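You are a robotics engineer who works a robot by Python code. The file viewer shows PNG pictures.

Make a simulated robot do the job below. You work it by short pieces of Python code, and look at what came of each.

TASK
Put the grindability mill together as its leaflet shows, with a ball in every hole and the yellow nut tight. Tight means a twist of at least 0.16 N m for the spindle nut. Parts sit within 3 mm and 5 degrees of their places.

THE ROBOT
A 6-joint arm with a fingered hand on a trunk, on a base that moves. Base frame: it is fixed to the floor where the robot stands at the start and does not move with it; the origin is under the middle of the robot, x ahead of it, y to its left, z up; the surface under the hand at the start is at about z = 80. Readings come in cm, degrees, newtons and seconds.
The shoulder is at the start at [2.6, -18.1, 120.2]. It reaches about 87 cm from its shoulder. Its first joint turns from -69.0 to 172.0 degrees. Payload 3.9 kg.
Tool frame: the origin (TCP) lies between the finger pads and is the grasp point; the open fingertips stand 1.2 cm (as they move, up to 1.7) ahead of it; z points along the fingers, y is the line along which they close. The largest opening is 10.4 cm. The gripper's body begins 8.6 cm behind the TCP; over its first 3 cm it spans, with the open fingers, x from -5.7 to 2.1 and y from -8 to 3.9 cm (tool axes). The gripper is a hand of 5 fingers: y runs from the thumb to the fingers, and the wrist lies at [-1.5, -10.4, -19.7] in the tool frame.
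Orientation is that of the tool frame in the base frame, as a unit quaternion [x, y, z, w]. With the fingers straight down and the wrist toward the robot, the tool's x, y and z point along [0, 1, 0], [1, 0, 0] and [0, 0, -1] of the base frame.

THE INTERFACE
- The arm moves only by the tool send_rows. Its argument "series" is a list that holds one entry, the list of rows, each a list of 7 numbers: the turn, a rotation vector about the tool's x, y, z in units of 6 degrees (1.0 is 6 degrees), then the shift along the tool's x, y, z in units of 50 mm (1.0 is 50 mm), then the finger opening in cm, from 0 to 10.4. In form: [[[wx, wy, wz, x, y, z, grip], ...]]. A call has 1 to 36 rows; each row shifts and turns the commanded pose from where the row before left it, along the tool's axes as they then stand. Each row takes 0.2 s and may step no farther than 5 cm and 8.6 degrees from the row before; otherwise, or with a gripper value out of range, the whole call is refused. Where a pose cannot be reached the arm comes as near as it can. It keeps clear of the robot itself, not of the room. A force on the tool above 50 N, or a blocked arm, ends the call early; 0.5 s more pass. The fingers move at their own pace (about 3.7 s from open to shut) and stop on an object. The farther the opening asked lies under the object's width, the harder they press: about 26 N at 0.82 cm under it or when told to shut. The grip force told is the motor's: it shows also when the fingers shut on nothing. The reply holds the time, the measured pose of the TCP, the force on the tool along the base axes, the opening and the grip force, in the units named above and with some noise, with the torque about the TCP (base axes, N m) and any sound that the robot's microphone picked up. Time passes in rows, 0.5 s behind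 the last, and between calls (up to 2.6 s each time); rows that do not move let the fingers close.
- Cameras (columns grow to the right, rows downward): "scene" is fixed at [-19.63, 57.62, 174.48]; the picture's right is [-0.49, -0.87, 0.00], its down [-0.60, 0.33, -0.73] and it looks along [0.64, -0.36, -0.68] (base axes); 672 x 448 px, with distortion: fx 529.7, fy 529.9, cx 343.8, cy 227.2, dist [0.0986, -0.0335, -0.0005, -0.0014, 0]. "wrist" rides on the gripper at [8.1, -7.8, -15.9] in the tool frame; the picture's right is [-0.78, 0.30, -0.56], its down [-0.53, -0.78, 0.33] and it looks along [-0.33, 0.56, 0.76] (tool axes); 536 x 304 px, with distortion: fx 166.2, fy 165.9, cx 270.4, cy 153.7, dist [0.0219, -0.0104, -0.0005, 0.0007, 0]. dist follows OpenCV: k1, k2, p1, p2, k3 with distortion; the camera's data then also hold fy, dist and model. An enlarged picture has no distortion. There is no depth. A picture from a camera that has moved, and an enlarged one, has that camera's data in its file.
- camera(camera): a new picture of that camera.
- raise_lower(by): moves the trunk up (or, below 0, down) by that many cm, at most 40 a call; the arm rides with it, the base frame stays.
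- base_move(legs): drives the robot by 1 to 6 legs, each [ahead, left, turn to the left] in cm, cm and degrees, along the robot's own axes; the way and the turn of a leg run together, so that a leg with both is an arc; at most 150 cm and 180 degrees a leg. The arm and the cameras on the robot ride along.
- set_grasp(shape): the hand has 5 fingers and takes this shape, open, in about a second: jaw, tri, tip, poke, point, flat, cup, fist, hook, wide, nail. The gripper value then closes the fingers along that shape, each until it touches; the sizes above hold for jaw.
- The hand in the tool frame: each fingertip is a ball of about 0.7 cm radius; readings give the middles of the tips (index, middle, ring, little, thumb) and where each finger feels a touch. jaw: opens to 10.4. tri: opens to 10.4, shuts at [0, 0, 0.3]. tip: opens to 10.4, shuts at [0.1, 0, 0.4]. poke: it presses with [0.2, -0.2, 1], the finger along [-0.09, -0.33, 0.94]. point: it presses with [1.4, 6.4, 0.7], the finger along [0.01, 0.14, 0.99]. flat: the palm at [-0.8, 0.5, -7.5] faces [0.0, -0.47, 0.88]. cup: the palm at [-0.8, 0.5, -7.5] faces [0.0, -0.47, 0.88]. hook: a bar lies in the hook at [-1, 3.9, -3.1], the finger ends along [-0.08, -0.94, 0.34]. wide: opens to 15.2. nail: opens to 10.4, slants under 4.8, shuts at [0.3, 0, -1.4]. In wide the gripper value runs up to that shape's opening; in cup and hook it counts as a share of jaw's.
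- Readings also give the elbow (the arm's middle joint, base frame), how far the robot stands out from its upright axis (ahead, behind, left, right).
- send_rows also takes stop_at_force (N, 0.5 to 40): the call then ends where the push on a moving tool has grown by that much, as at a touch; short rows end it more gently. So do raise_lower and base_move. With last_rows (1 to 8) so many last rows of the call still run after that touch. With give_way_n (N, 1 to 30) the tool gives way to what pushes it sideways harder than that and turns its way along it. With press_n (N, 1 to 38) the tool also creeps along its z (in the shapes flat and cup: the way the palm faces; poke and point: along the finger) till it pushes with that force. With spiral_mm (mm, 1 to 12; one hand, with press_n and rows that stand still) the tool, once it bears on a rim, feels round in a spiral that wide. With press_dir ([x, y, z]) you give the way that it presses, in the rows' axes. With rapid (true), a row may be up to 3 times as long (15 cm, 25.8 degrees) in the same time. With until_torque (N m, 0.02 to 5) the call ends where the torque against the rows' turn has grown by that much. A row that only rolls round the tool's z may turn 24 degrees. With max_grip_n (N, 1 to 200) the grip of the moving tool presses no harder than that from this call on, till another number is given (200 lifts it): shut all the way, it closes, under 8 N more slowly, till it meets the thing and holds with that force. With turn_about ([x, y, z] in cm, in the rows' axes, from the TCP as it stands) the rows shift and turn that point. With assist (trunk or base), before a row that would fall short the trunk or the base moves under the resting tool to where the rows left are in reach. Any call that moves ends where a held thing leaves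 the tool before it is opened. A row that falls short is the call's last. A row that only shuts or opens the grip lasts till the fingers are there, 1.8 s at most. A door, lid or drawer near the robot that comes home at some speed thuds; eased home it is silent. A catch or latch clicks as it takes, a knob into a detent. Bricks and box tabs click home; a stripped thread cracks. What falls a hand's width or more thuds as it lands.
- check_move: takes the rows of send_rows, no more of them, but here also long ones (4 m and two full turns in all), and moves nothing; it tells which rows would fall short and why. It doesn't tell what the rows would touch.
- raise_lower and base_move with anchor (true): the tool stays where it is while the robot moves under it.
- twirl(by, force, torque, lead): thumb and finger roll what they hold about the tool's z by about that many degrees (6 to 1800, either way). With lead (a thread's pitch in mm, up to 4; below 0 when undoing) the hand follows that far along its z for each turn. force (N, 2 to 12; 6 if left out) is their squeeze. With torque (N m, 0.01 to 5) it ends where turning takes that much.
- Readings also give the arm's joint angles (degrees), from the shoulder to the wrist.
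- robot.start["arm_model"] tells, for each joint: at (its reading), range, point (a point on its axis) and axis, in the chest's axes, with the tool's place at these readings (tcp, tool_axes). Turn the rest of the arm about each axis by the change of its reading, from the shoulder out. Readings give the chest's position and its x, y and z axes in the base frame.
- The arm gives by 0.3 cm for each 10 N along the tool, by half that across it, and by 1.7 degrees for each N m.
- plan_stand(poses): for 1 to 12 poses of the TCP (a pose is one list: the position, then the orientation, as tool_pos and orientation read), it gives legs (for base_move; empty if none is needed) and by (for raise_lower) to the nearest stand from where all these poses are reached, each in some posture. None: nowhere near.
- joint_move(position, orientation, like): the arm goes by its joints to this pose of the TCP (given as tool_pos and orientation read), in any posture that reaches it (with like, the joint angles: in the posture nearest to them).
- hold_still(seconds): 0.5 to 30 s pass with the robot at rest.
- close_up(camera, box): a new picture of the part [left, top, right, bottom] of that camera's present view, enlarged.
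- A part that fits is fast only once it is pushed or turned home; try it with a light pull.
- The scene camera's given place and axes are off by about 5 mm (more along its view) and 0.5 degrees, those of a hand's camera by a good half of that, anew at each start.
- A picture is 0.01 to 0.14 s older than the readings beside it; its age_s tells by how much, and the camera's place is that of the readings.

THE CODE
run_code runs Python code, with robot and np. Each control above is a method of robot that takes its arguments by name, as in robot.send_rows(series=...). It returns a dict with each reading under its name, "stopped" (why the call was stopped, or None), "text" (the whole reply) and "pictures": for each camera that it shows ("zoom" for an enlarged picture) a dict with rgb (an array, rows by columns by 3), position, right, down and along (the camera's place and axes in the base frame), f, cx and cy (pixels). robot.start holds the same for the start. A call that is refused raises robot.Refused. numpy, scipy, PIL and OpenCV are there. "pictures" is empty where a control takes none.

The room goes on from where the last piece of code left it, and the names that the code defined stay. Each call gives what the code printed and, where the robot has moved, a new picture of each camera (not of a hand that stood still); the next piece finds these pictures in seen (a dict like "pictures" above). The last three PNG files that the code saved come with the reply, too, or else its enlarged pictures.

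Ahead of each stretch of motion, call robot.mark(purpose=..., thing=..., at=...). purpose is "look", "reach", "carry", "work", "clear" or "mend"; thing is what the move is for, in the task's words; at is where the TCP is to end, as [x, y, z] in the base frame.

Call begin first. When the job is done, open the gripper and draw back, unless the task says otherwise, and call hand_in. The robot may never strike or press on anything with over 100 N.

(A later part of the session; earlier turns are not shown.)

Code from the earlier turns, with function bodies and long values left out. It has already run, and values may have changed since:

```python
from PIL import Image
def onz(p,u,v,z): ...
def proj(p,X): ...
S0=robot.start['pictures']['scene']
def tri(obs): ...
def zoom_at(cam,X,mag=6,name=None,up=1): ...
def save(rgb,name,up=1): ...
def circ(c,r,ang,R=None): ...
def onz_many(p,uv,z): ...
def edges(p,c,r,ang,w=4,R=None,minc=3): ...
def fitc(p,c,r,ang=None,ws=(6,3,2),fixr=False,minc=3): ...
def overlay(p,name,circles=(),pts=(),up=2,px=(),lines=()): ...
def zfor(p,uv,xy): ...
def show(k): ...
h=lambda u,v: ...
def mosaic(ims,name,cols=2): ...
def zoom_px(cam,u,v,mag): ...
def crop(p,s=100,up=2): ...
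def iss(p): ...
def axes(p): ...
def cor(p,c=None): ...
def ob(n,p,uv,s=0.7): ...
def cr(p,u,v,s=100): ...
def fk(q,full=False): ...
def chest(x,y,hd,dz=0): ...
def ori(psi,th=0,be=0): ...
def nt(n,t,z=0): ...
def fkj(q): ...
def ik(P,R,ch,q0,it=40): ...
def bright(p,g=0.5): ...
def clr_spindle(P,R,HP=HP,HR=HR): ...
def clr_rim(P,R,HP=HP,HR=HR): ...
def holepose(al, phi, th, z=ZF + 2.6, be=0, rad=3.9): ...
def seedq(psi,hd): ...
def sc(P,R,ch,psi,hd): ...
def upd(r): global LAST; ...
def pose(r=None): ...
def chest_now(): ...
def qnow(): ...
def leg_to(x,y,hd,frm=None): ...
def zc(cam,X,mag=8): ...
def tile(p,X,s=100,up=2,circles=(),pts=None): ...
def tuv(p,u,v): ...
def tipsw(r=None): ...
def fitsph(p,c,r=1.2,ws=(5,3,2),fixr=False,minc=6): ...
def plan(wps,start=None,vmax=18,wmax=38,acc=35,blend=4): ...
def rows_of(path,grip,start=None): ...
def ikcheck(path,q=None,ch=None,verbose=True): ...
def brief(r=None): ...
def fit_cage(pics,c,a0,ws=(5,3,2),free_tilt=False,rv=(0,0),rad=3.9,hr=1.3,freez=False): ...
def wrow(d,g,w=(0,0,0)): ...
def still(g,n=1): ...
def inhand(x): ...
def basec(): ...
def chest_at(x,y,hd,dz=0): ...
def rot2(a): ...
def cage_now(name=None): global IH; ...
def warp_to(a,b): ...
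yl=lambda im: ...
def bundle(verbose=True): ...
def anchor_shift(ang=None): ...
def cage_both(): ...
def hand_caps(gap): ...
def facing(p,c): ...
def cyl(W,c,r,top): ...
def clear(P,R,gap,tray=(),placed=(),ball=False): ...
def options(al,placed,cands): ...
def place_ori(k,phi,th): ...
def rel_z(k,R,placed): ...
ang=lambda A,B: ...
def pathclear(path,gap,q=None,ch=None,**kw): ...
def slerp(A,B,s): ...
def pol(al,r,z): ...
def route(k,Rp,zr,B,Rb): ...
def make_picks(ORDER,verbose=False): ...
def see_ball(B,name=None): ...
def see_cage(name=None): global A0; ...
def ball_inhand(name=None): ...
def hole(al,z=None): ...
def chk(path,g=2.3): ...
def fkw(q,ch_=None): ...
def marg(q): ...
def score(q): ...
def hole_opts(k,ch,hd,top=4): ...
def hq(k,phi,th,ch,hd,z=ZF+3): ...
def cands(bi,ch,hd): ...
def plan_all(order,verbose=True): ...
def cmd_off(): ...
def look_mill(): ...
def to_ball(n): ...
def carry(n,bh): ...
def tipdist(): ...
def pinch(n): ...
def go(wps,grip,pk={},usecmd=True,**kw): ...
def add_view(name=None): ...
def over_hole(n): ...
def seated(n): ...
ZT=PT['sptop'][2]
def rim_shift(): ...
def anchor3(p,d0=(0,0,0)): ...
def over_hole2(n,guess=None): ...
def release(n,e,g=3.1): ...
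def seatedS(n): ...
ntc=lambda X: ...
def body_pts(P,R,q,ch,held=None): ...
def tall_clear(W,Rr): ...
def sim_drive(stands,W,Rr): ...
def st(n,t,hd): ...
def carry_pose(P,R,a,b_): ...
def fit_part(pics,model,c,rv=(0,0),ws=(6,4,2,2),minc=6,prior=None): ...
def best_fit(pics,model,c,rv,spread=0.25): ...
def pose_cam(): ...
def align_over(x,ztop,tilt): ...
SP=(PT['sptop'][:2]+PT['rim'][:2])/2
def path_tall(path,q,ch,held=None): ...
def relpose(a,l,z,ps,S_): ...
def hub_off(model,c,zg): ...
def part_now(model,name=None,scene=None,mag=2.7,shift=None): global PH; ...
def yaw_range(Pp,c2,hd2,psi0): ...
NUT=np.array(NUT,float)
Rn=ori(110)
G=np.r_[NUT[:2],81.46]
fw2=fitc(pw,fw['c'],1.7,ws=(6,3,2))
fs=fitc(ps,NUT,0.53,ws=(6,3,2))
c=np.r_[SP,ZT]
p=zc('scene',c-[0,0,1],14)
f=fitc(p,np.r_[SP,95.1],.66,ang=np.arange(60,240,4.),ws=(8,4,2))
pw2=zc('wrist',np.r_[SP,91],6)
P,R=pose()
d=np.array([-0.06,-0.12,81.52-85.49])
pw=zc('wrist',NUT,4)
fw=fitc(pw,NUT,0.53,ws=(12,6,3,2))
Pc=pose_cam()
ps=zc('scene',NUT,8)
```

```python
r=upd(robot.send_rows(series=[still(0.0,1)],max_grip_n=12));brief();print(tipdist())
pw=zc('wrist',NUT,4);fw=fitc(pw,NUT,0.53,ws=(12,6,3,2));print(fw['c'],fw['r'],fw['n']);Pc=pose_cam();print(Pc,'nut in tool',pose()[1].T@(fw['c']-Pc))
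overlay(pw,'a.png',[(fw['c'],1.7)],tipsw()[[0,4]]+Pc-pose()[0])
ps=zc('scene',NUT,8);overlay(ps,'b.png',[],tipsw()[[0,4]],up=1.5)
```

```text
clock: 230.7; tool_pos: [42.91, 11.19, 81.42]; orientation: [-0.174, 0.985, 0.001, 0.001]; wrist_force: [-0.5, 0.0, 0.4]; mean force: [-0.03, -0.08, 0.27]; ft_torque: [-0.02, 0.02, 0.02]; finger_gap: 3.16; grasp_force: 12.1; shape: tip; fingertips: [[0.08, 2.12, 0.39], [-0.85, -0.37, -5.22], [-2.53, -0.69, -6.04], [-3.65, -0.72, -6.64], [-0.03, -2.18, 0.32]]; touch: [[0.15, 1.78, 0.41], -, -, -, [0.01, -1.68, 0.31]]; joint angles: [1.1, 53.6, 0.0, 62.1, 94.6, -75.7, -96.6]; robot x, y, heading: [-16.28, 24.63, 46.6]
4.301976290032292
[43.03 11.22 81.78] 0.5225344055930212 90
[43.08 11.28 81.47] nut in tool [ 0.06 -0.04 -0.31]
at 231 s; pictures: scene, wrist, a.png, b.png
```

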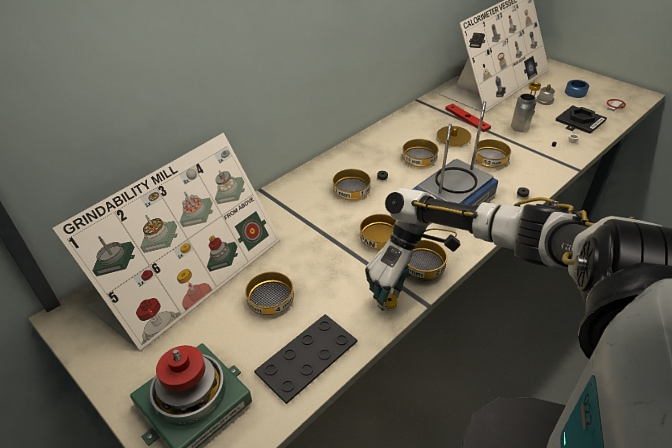

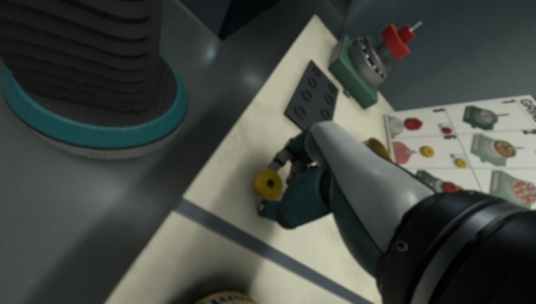

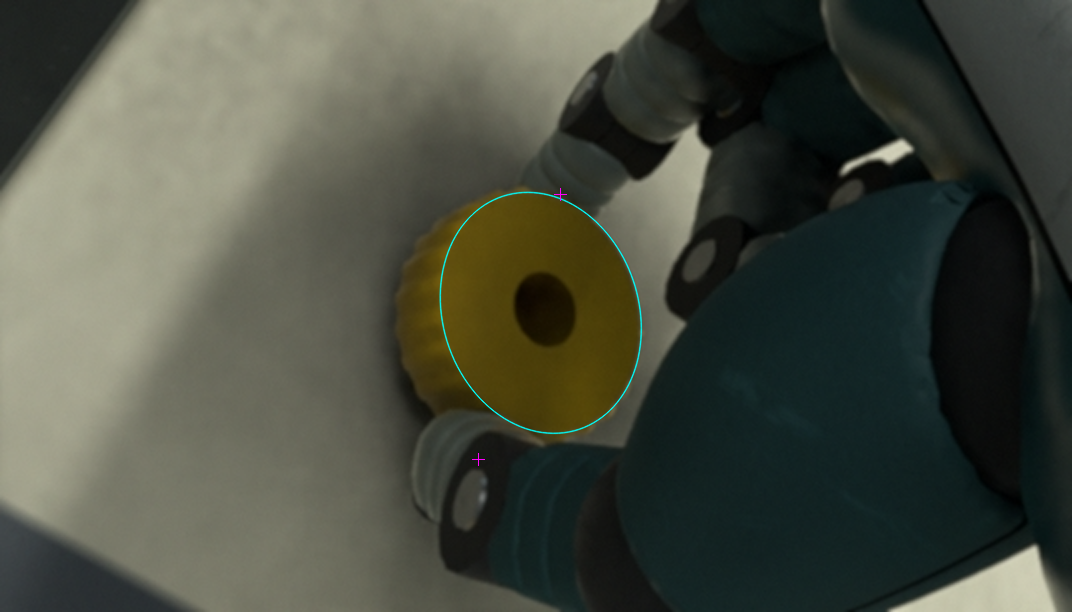

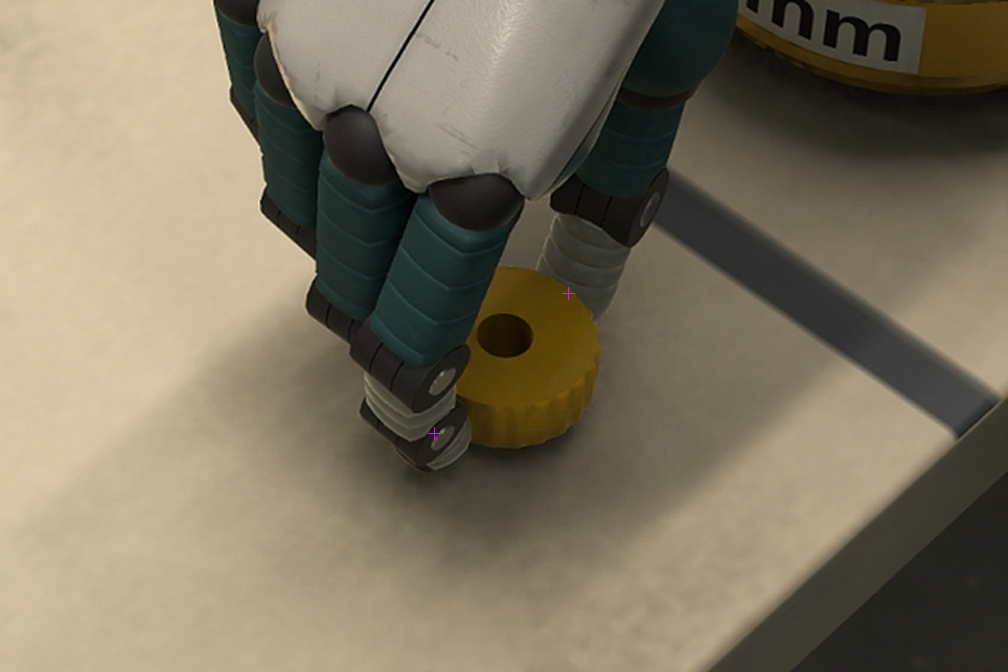

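```python
P,R=pose();PH=(R.T@(fw['c']-Pc),R.T@np.array([0,0,1.]));PH0=PH
R2=ori(105);T=np.r_[SP,99.4]-np.r_[(R2@PH[0])[:2],0]
robot.mark(purpose='carry',thing='yellow nut',at=[float(x) for x in np.r_[T[:2],98.2]])
r=go([(P+[0,0,1.5],Rn,5),(P+[0,3,15],Rn),(T+[0,-14,4],R2),(T+[0,0,3.5],R2,14),(T,R2,6)],0.0,pk=dict(vmax=20,acc=25,blend=5))
print(tipdist())
d,f,p=rim_shift();print(d,f['r'],f['n'])
ps=zc('scene',np.r_[SP,98],8);save(ps['rgb'],'b.png',1.5)
pw=zc('wrist',np.r_[SP,98],4);save(pw['rgb'],'a.png',2)
```

```text
23 rows; off [ 0.02 -0.06  0.06] [0.31 0.27 0.17]
clock: 236.5; tool_pos: [41.19, 56.8, 99.46]; orientation: [-0.132, 0.991, 0.003, -0.002]; wrist_force: [0.5, 0.7, -0.2]; ft_torque: [0.01, -0.01, 0.01]; finger_gap: 3.04; grasp_force: 12.5; shape: tip; fingertips: [[0.08, 2.12, 0.39], [-0.92, -0.34, -5.96], [-2.45, -0.4, -6.59], [-3.72, -0.51, -7.08], [-0.03, -2.18, 0.32]]; touch: [[0.12, 1.85, 0.41], -, -, -, [0.01, -1.68, 0.28]]; joint angles: [48.9, 6.9, 0.0, 60.9, 37.1, -90.3, -56.2]; robot x, y, heading: [-16.28, 24.63, 46.6]
4.301976290032292
[-0.    0.01  0.  ] 6.47097623374831 66
at 236 s; pictures: scene, wrist, b.png, a.png
```

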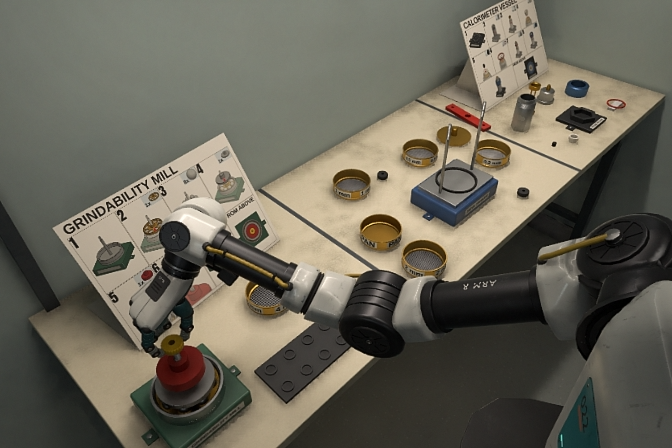

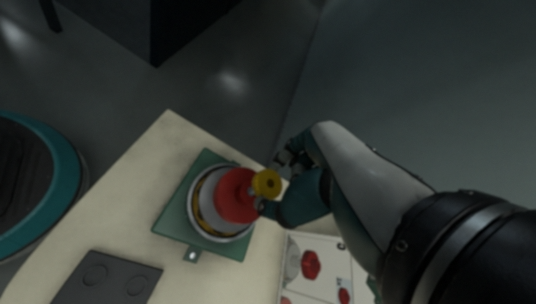

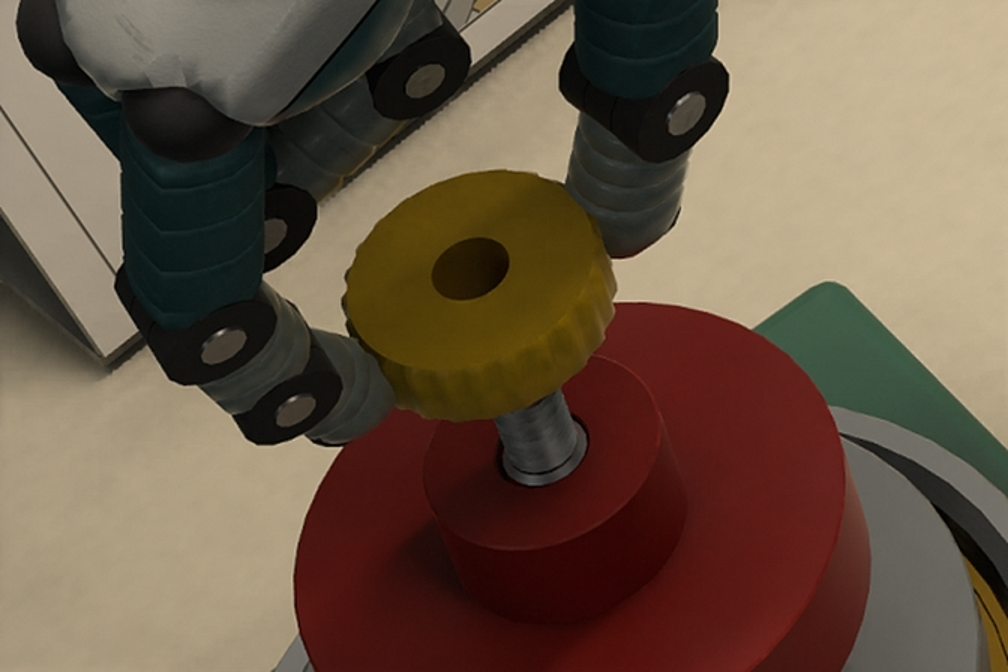

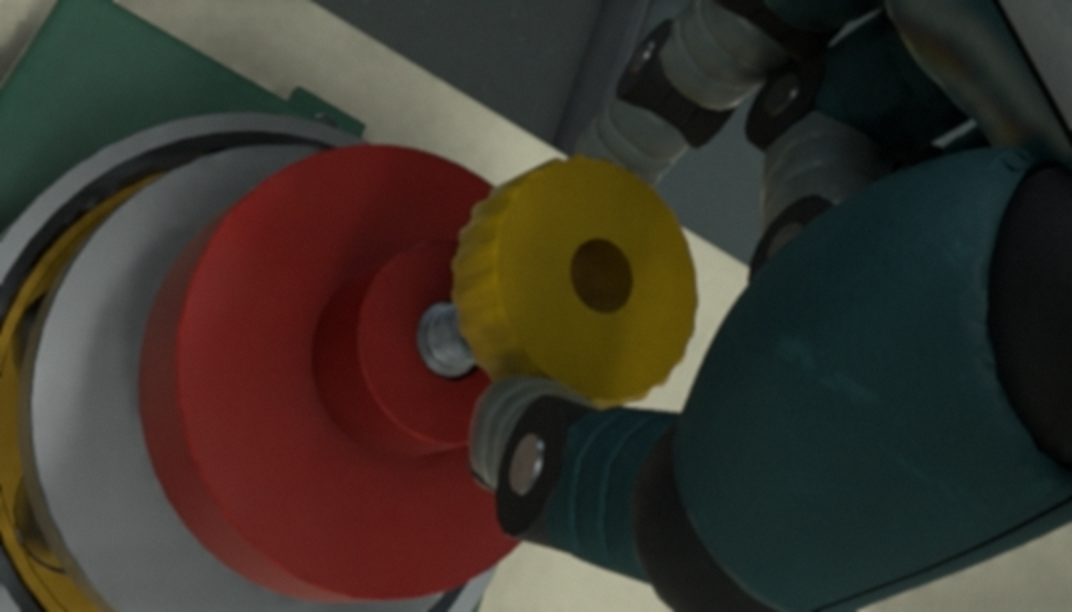

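```python
NUTM=[(0,0.53,None),(0,1.705,None)]
def nut_now(c,show=True):
    pw=zc('wrist',c-[0,0,1.2],4.5);ps=zc('scene',c-[0,0,1.2],10)
    fw=fitc(pw,c,0.53,ws=(12,6,3,2));fs=fitc(ps,c,0.53,ws=(14,8,4,2))
    X,res=tri([(pw,*fw['uv']),(ps,*fs['uv'])])
    print('bore',X,res,'r',round(fw['r'],3),round(fs['r'],3),fw['n'],fs['n'],'z on axis',np.round(zfor(pw,fw['uv'],SP),3),np.round(zfor(ps,fs['uv'],SP),3))
    if show: save(pw['rgb'],'a.png',2);save(ps['rgb'],'b.png',1.5)
    return X,pw,ps,fw,fs
c=pose_cam()+pose()[1]@PH[0];print(c)
X,pw,ps,fw,fs=nut_now(c,False)
for p_ in (pw,ps):
    x,C,m=best_fit([p_],NUTM,X,(0,0),0.1);print(x,m)
x,C,m=best_fit([pw,ps],NUTM,X,(0,0),0.05);print(x,m)
f=fitc(pw,np.r_[SP,95.16],0.6,ang=np.arange(150,330,4.),ws=(6,3,2));print('shoulder by wrist',f['c'],f['r'])
f=fitc(pw,np.r_[SP,95.16],1.66,ang=np.arange(150,330,4.),ws=(6,3,2));print('hub by wrist',f['c'],f['r'])
overlay(pw,'a.png',C+[(np.r_[SP,95.16],.6)]);overlay(ps,'b.png',C+[(np.r_[SP,95.16],.6)],up=1.5)
```

```text
[41.04 56.97 99.8 ]
bore [41.03 56.88 99.82] [0.01 0.01] r 0.525 0.533 90 90 z on axis [99.86  0.12] [99.69  0.07]
[41.03 56.89 99.83 -1.15  0.63] 159
[41.08 56.88 99.75 -0.16  0.37] 164
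[41.02 56.88 99.82 -0.6   0.5 ] 315
shoulder by wrist [41.14 56.83 95.16] 0.6087483498289348
hub by wrist [41.19 56.84 95.16] 1.7142367635154903
at 236 s; pictures: a.png, b.png
```

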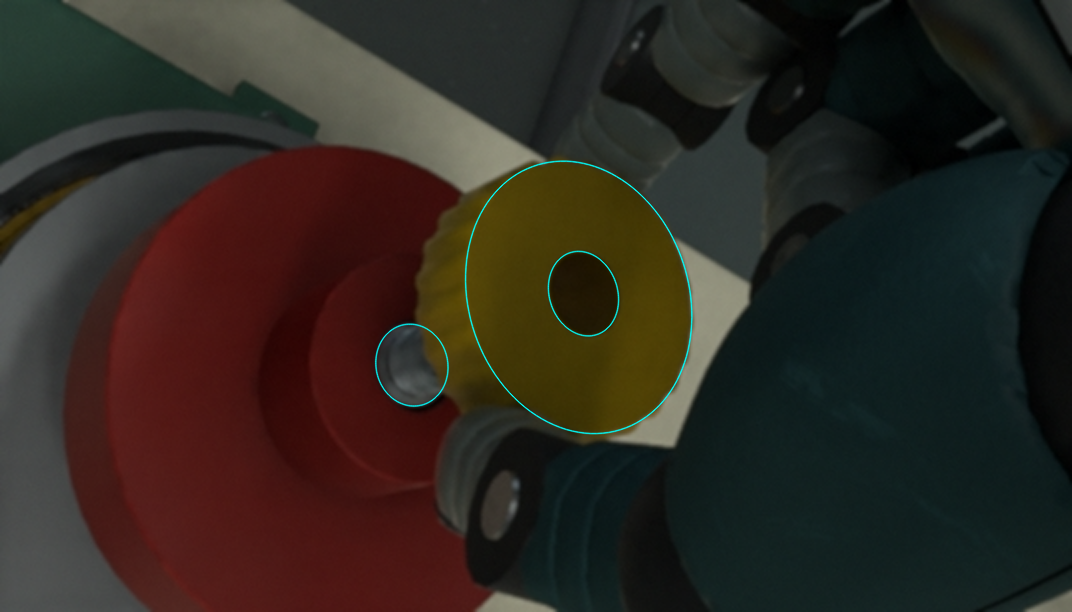

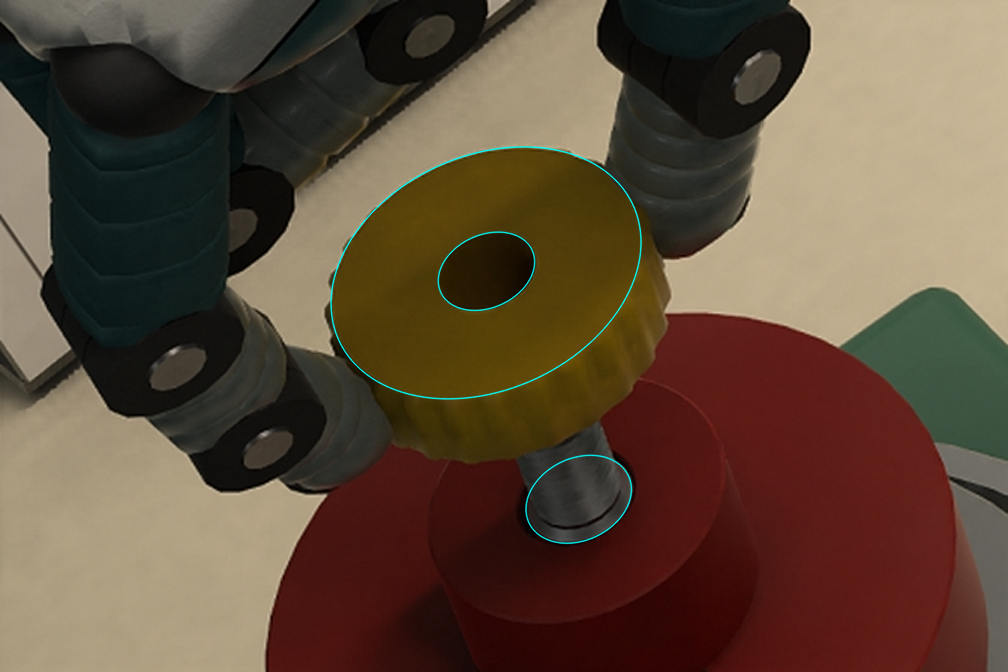

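```python
r=upd(robot.send_rows(series=[[wrow([0.04,-0.025,-0.3],0),wrow([0.04,-0.025,-0.3],0),wrow([0,0,-0.2],0)]]));brief()
c=pose_cam()+pose()[1]@PH[0];print(c)
X,pw,ps,fw,fs=nut_now(c)
f=fitc(pw,np.r_[SP,95.16],0.6,ang=np.arange(150,330,4.),ws=(6,3,2));print('shoulder by wrist',f['c'],f['r'])
d,f,p=rim_shift();print(d,f['r'],f['n'])
```

```text
clock: 237.5; tool_pos: [41.2, 56.82, 98.57]; orientation: [-0.132, 0.991, 0.003, -0.003]; wrist_force: [0.3, 0.0, -0.6]; ft_torque: [0.02, -0.01, 0.01]; finger_gap: 3.04; grasp_force: 11.8; shape: tip; fingertips: [[0.08, 2.12, 0.39], [-0.92, -0.34, -5.96], [-2.45, -0.4, -6.59], [-3.72, -0.51, -7.08], [-0.03, -2.18, 0.32]]; touch: [[0.1, 1.79, 0.4], -, -, -, [0.03, -1.76, 0.32]]; joint angles: [48.8, 7.0, 0.0, 59.5, 37.2, -89.1, -57.1]; robot x, y, heading: [-16.28, 24.63, 46.6]
[40.96 56.85 98.9 ]
bore [40.98 56.78 99.05] [0.04 0.04] r 0.526 0.533 90 90 z on axis [98.86  0.12] [98.94  0.01]
shoulder by wrist [41.   56.85 95.16] 0.6229923159769178
[ 0.03 -0.14  0.  ] 6.2463277769450105 51
at 237 s; pictures: scene, wrist, a.png, b.png
```

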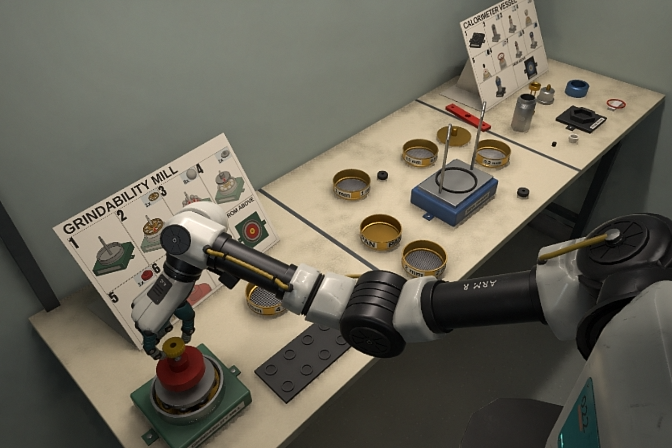

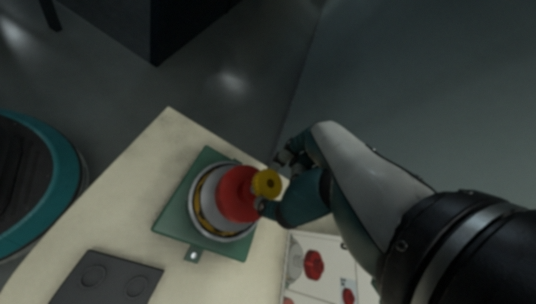

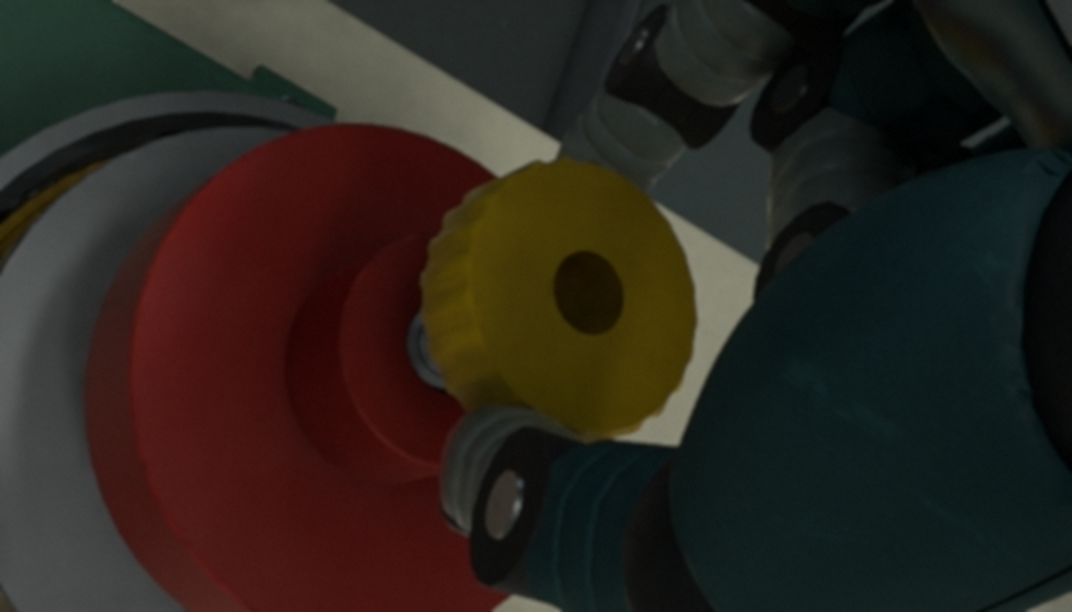

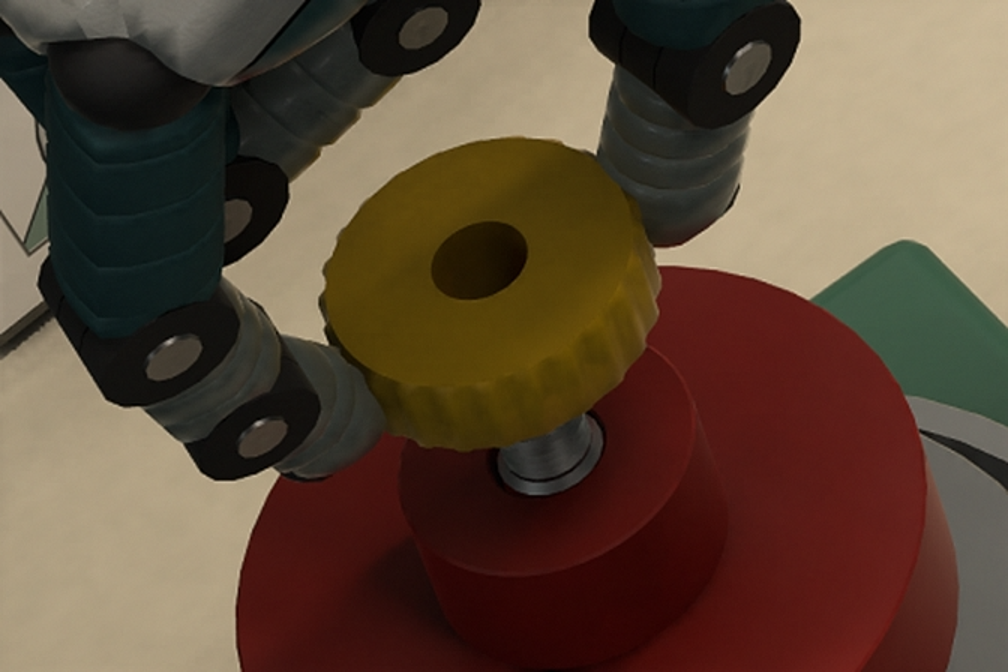

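```python
r=upd(robot.send_rows(series=[[wrow([0,0,-0.12],0) for _ in range(14)]],stop_at_force=2.5));brief()
c=pose_cam()+pose()[1]@PH[0];print(c)
X,pw,ps,fw,fs=nut_now(c)
x,C,m=best_fit([ps],NUTM,np.r_[SP,zfor(ps,fs['uv'],SP)[0]],(0,0),0.1);print(x,m)
```

```text
clock: 240.5; tool_pos: [41.22, 56.77, 97.28]; orientation: [-0.132, 0.991, 0.003, -0.002]; wrist_force: [-1.4, -0.2, -0.2]; ft_torque: [0.01, -0.03, 0.03]; finger_gap: 3.02; grasp_force: 11.8; shape: tip; fingertips: [[0.08, 2.12, 0.39], [-0.92, -0.34, -5.96], [-2.45, -0.4, -6.59], [-3.72, -0.51, -7.08], [0.09, -2.14, 0.35]]; touch: [[0.13, 1.75, 0.45], -, -, -, [0.08, -1.69, 0.31]]; joint angles: [48.5, 6.9, 0.0, 57.7, 37.2, -87.4, -58.4]; robot x, y, heading: [-16.28, 24.63, 46.7]; stopped in row 13: the force on the tool changed by as much as was asked; the commanded pose now lies on the row's line, as far along as the tool got
[41.15 56.88 97.58]
bore [41.14 56.81 97.56] [0.02 0.02] r 0.526 0.535 90 90 z on axis [97.6   0.02] [97.57  0.01]
[41.17 56.8  97.5  -0.02 -0.2 ] 162
at 240 s; pictures: scene, wrist, a.png, b.png
```

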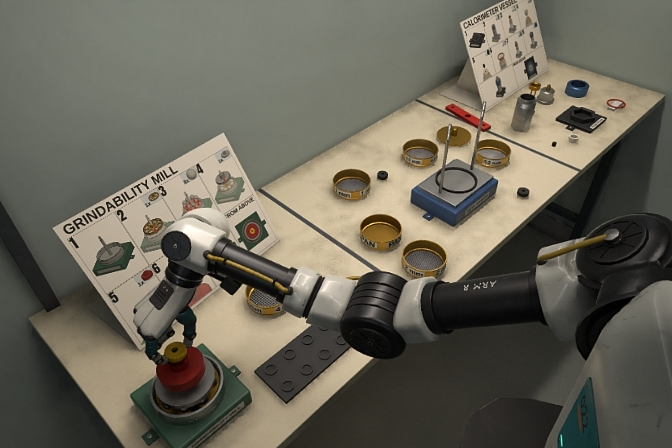

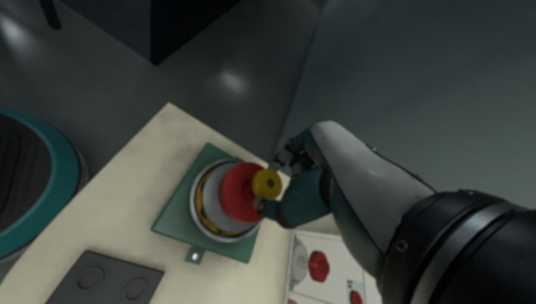

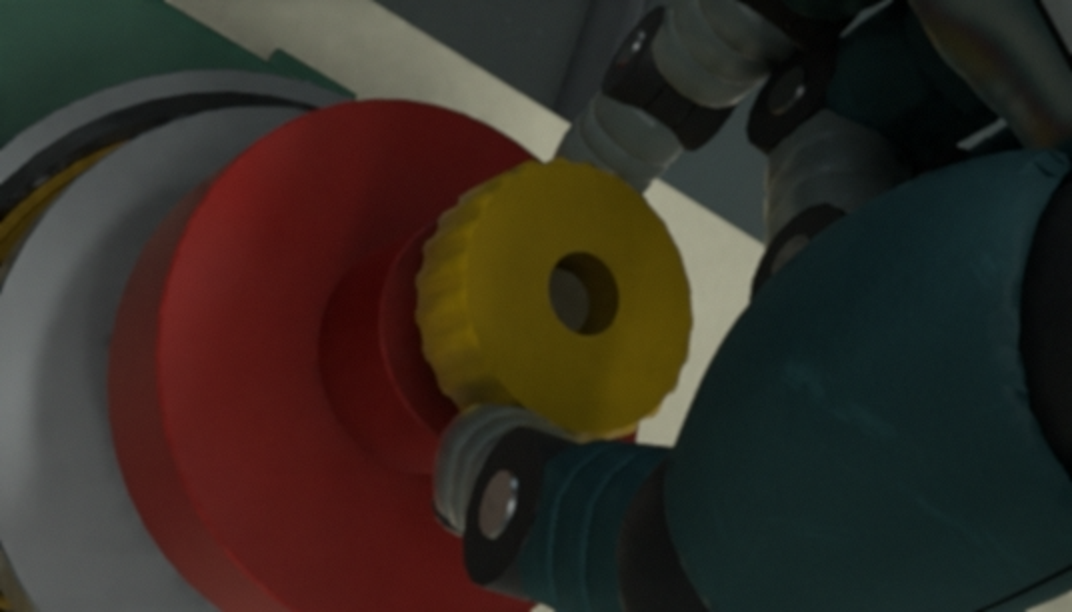

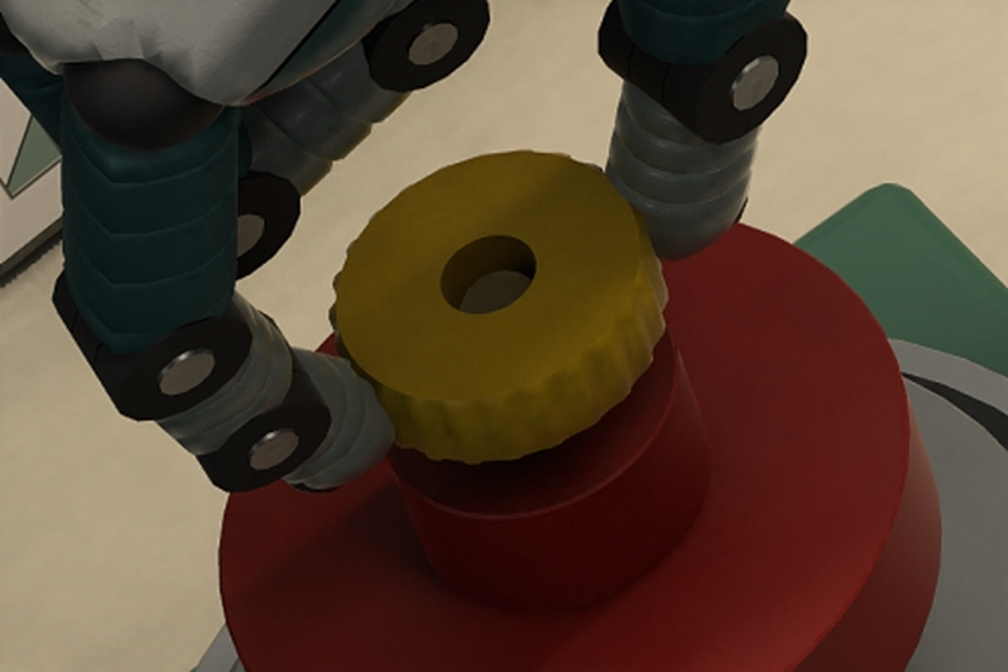

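```python
robot.mark(purpose='work',thing='yellow nut',at=[float(SP[0]),float(SP[1]),96.65])
rows=[[0,0,a/6,0,0,0,0.0] for a in (3,6,8,8,8,7,4)]
r=upd(robot.send_rows(series=[rows],press_n=3,until_torque=0.15));brief()
c=pose_cam()+pose()[1]@PH[0];print(c)
X,pw,ps,fw,fs=nut_now(c)
```

```text
clock: 242.3; tool_pos: [41.17, 56.8, 97.17]; orientation: [0.25, 0.968, 0.001, 0.001]; wrist_force: [1.1, 0.0, 3.5]; ft_torque: [-0.02, -0.01, 0.04]; finger_gap: 3.01; grasp_force: 12.0; shape: tip; fingertips: [[0.08, 2.12, 0.39], [-0.92, -0.34, -5.96], [-2.45, -0.4, -6.59], [-3.72, -0.51, -7.08], [0.09, -2.14, 0.35]]; touch: [[0.03, 1.8, 0.43], -, -, -, [0.16, -1.71, 0.28]]; joint angles: [36.0, -0.3, 0.0, 76.1, 8.6, -75.9, -13.7]; robot x, y, heading: [-16.28, 24.63, 46.6]
[41.18 56.62 97.52]
bore [41.72 56.79 96.77] [0.01 0.01] r 0.526 0.535 90 90 z on axis [97.53  0.18] [97.55  0.01]
at 242 s; pictures: scene, wrist, a.png, b.png
```

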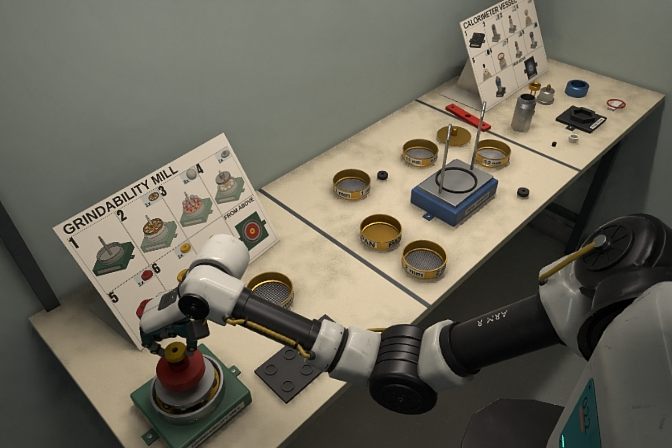

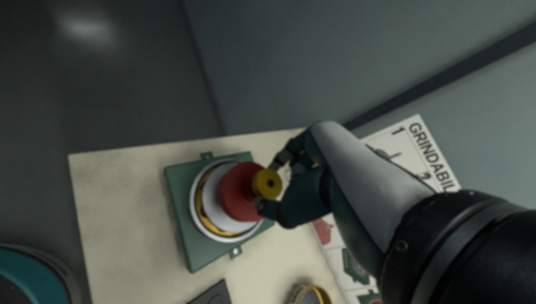

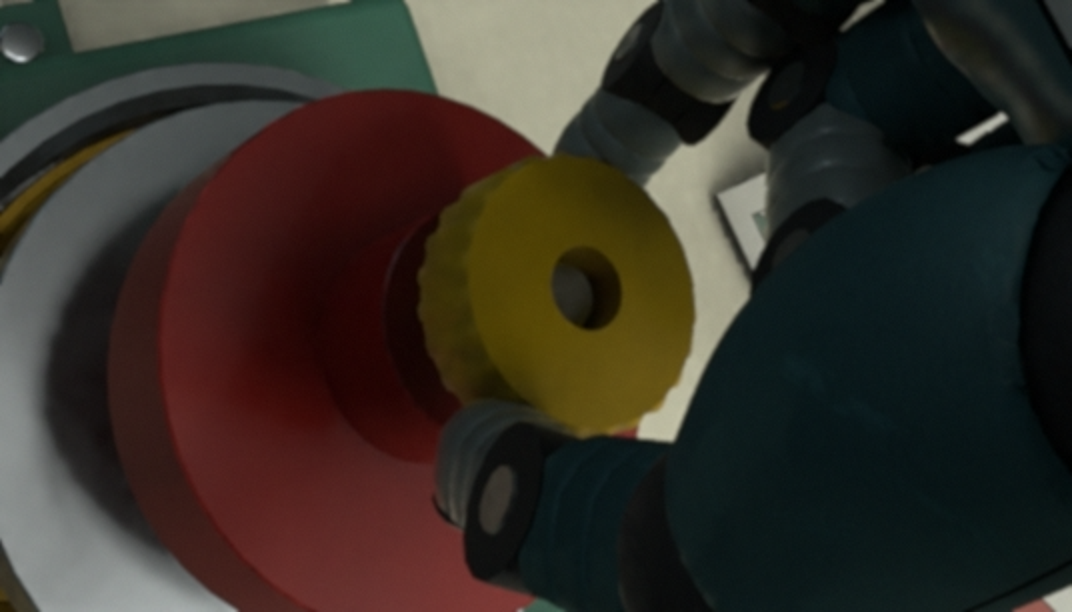

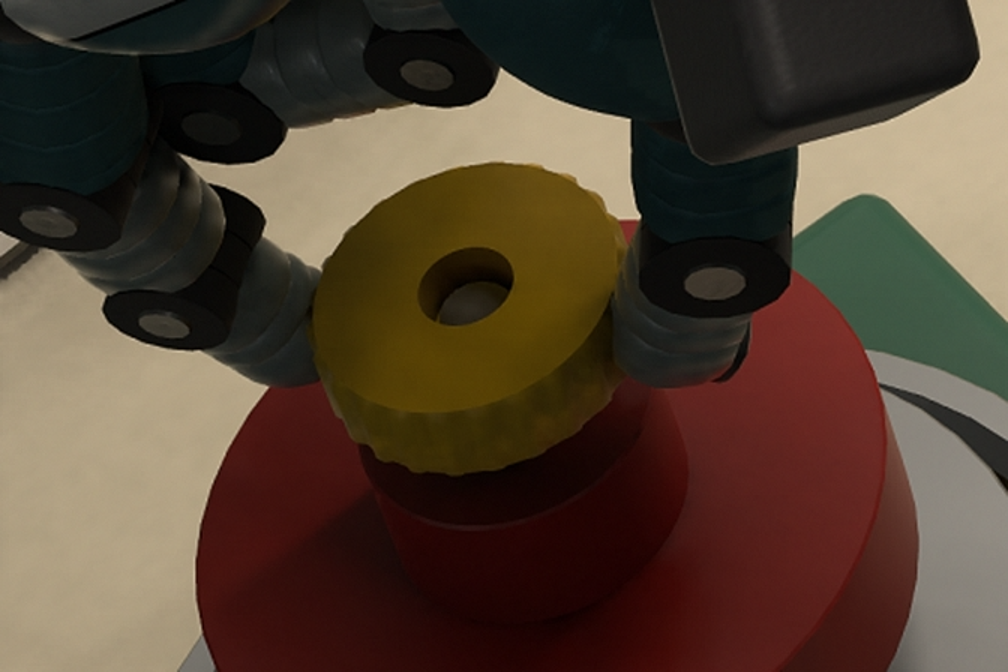

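```python
def nut_z(show=True):
    ps=zc('scene',np.r_[SP,96.5],10);c=np.r_[SP,NZ[-1]]
    fs=fitc(ps,c,0.53,ang=np.arange(-80,80,3.),ws=(20,10,5,2),fixr=True);fs=fitc(ps,fs['c'],0.53,ws=(3,2))
    z,res=zfor(ps,fs['uv'],SP);print('nut top z %.3f (off axis %.3f, r %.3f, n %d)'%(z,res,fs['r'],fs['n']))
    if show: overlay(ps,'b.png',[(np.r_[SP,z],.53),(np.r_[SP,z],1.705)],up=1.5)
    NZ.append(z);return z
NZ=[97.55];nut_z(False)
r=upd(robot.twirl(by=540,lead=1.5,torque=0.12));print(r['text'])
NZ.append(NZ[-1]-0.2);nut_z()
```

```text
nut top z 97.546 (off axis 0.009, r 0.534, n 90)
clock: 270.6
tool_pos: [41.18, 56.72, 96.59]
orientation: [0.25, 0.968, 0.0, 0.001]
wrist_force: [-0.5, 0.1, -0.4]
ft_torque: [-0.02, -0.04, -0.01]
finger_gap: 3.3
grasp_force: 0.2
shape: tip
fingertips: [[0.94, 2.39, 0.39], [-1.0, -0.29, -5.19], [-2.5, -0.52, -5.93], [-3.62, -0.6, -6.53], [-0.89, -2.33, 0.34]]
joint angles: [35.8, -0.4, 0.0, 75.7, 8.6, -75.4, -13.8]
elbow: [12.3, 29.47, 109.19]
trunk travel left (down, up): [-44.5, 1.2]
robot x, y, heading: [-16.28, 24.63, 46.6]
stands out: [67.1, 30.8, 28.4, 28.5]
chest position: [-17.88, 23.14, 134.28]
chest axes: [[0.6877, 0.726, -0.0022], [-0.726, 0.6877, 0.002], [0.003, 0.0002, 1.0]]
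fingers rolled: 543.0
strokes: 14
nut top z 97.232 (off axis 0.011, r 0.533, n 90)
at 271 s; pictures: scene, wrist, b.png
```

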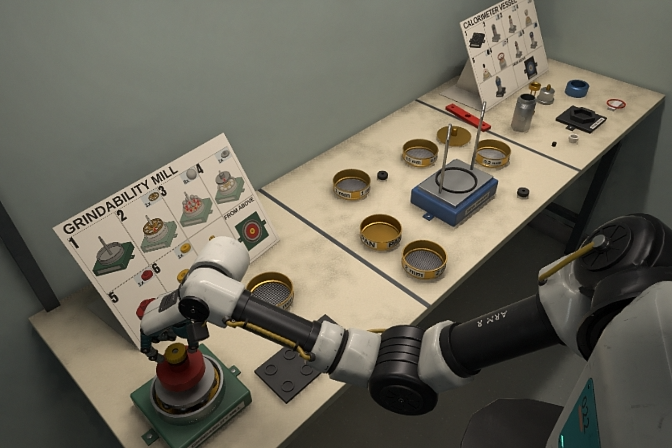

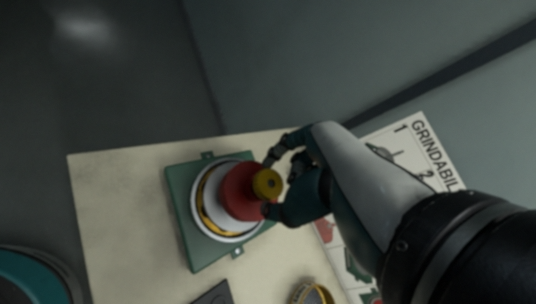

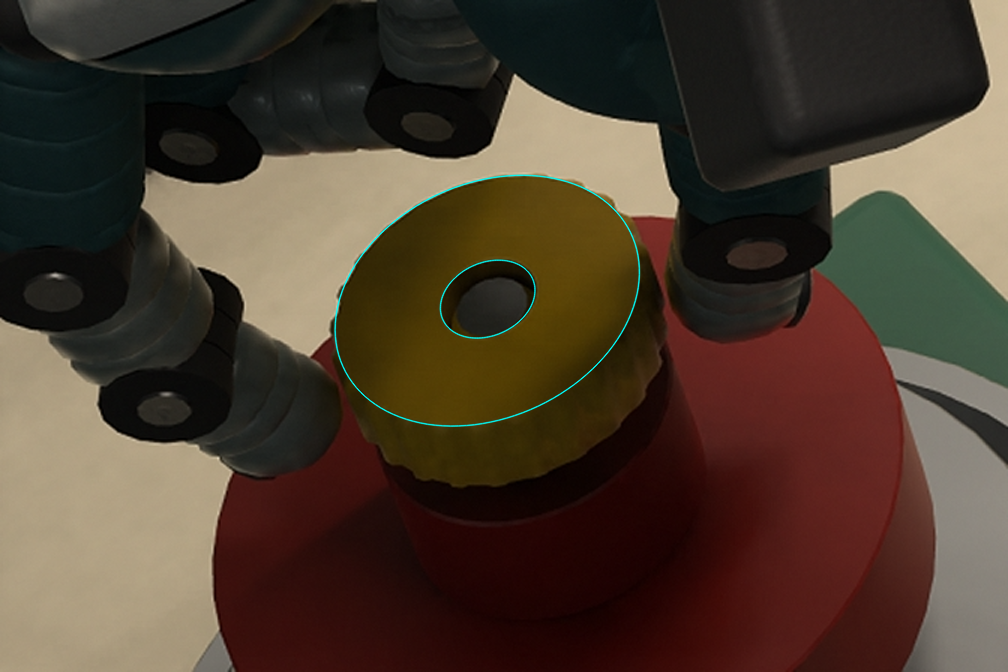

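```python
r=upd(robot.twirl(by=800,lead=0.5,torque=0.25,force=10));print(r['text'])
NZ.append(NZ[-1]-0.25);nut_z()
```

```text
clock: 314.4
tool_pos: [41.21, 56.84, 96.59]
orientation: [0.244, 0.97, 0.001, -0.003]
wrist_force: [0.0, -0.1, 0.2]
mean force: [0.32, 0.52, -0.17]
ft_torque: [0.0, -0.01, -0.01]
finger_gap: 4.17
grasp_force: 0.0
shape: tip
fingertips: [[-0.01, 2.77, 0.4], [-0.75, -0.31, -4.83], [-2.47, -0.75, -5.67], [-3.72, -0.83, -6.38], [-0.12, -2.91, 0.31]]
joint angles: [35.9, -0.3, 0.0, 75.4, 9.2, -75.4, -14.4]
elbow: [12.3, 29.47, 109.19]
trunk travel left (down, up): [-44.5, 1.2]
robot x, y, heading: [-16.28, 24.63, 46.6]
stands out: [67.3, 30.8, 28.4, 28.4]
chest position: [-17.89, 23.13, 134.28]
chest axes: [[0.6878, 0.7259, -0.0022], [-0.7259, 0.6878, 0.002], [0.003, 0.0002, 1.0]]
fingers rolled: 580.0
strokes: 15
stopped: the twist at the wrist rose to the torque asked for
nut top z 96.965 (off axis 0.009, r 0.535, n 90)
at 314 s; pictures: scene, wrist, b.png
```

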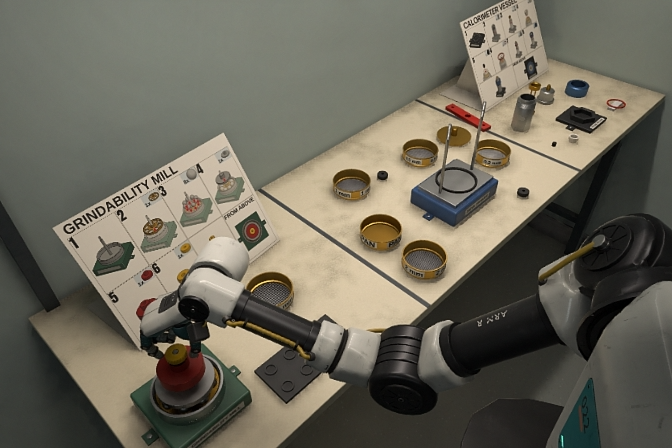

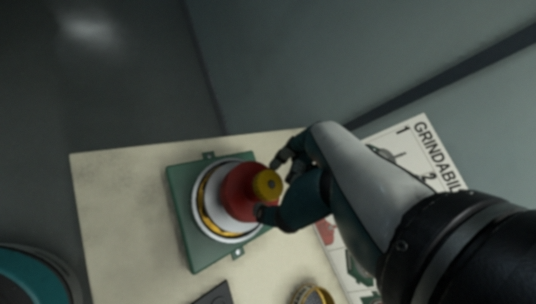

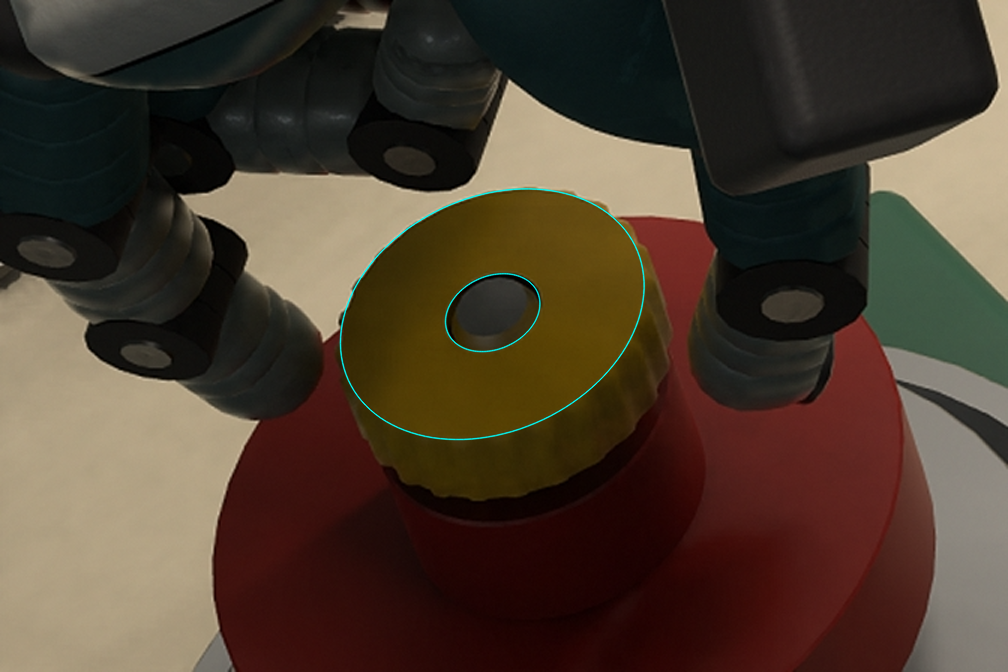

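```python
P,R=pose();E=P+np.array([-3,-12,13.]);RE=ori(75)
path=plan([(P+[0,0,7],R,10),(E,RE)],start=(P,R));ikcheck(path)
robot.mark(purpose='clear',thing='yellow nut',at=[float(x) for x in E])
r=go([(P+[0,0,7],R,10),(E,RE)],7.0,pk=dict(vmax=16,acc=25))
nut_z(False)
p=zc('scene',np.r_[SP,90.5],4.5);save(p['rgb'],'a.png',2)
pw=zc('wrist',np.r_[SP,90],4);save(pw['rgb'],'b.png',2)
s=robot.camera(camera='scene')['pictures']['scene'];Image.fromarray(np.vstack([S0['rgb'],s['rgb']]).astype(np.uint8)).resize((1008,1344),Image.BICUBIC).save('c.png')
```

```text
10 rows; ik err 0.00 margins [ 97.  15.  34. 127.  12. 157.] max step [2. 5. 7. 7. 5. 1.] end [  31.   19.  110.   37. -103.  -12.] low link 109
11 rows; off [ 0.06 -0.21 -0.01] [-0.14 -0.21 -0.06]
clock: 317.3; tool_pos: [38.27, 44.63, 109.58]; orientation: [0.131, 0.991, -0.001, 0.002]; wrist_force: [0.4, 0.1, -1.4]; ft_torque: [0.02, -0.02, 0.02]; finger_gap: 7.11; grasp_force: 0.0; shape: tip; fingertips: [[0.03, 4.2, 0.36], [-0.9, -0.32, -4.69], [-2.51, -0.74, -5.48], [-3.58, -0.94, -6.19], [-0.12, -4.31, 0.29]]; joint angles: [30.7, 18.6, 0.0, 110.6, 36.1, -104.0, -12.4]; robot x, y, heading: [-16.28, 24.63, 46.6]
nut top z 96.964 (off axis 0.010, r 0.535, n 90)
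at 317 s; pictures: scene, wrist, a.png, b.png, c.png
```

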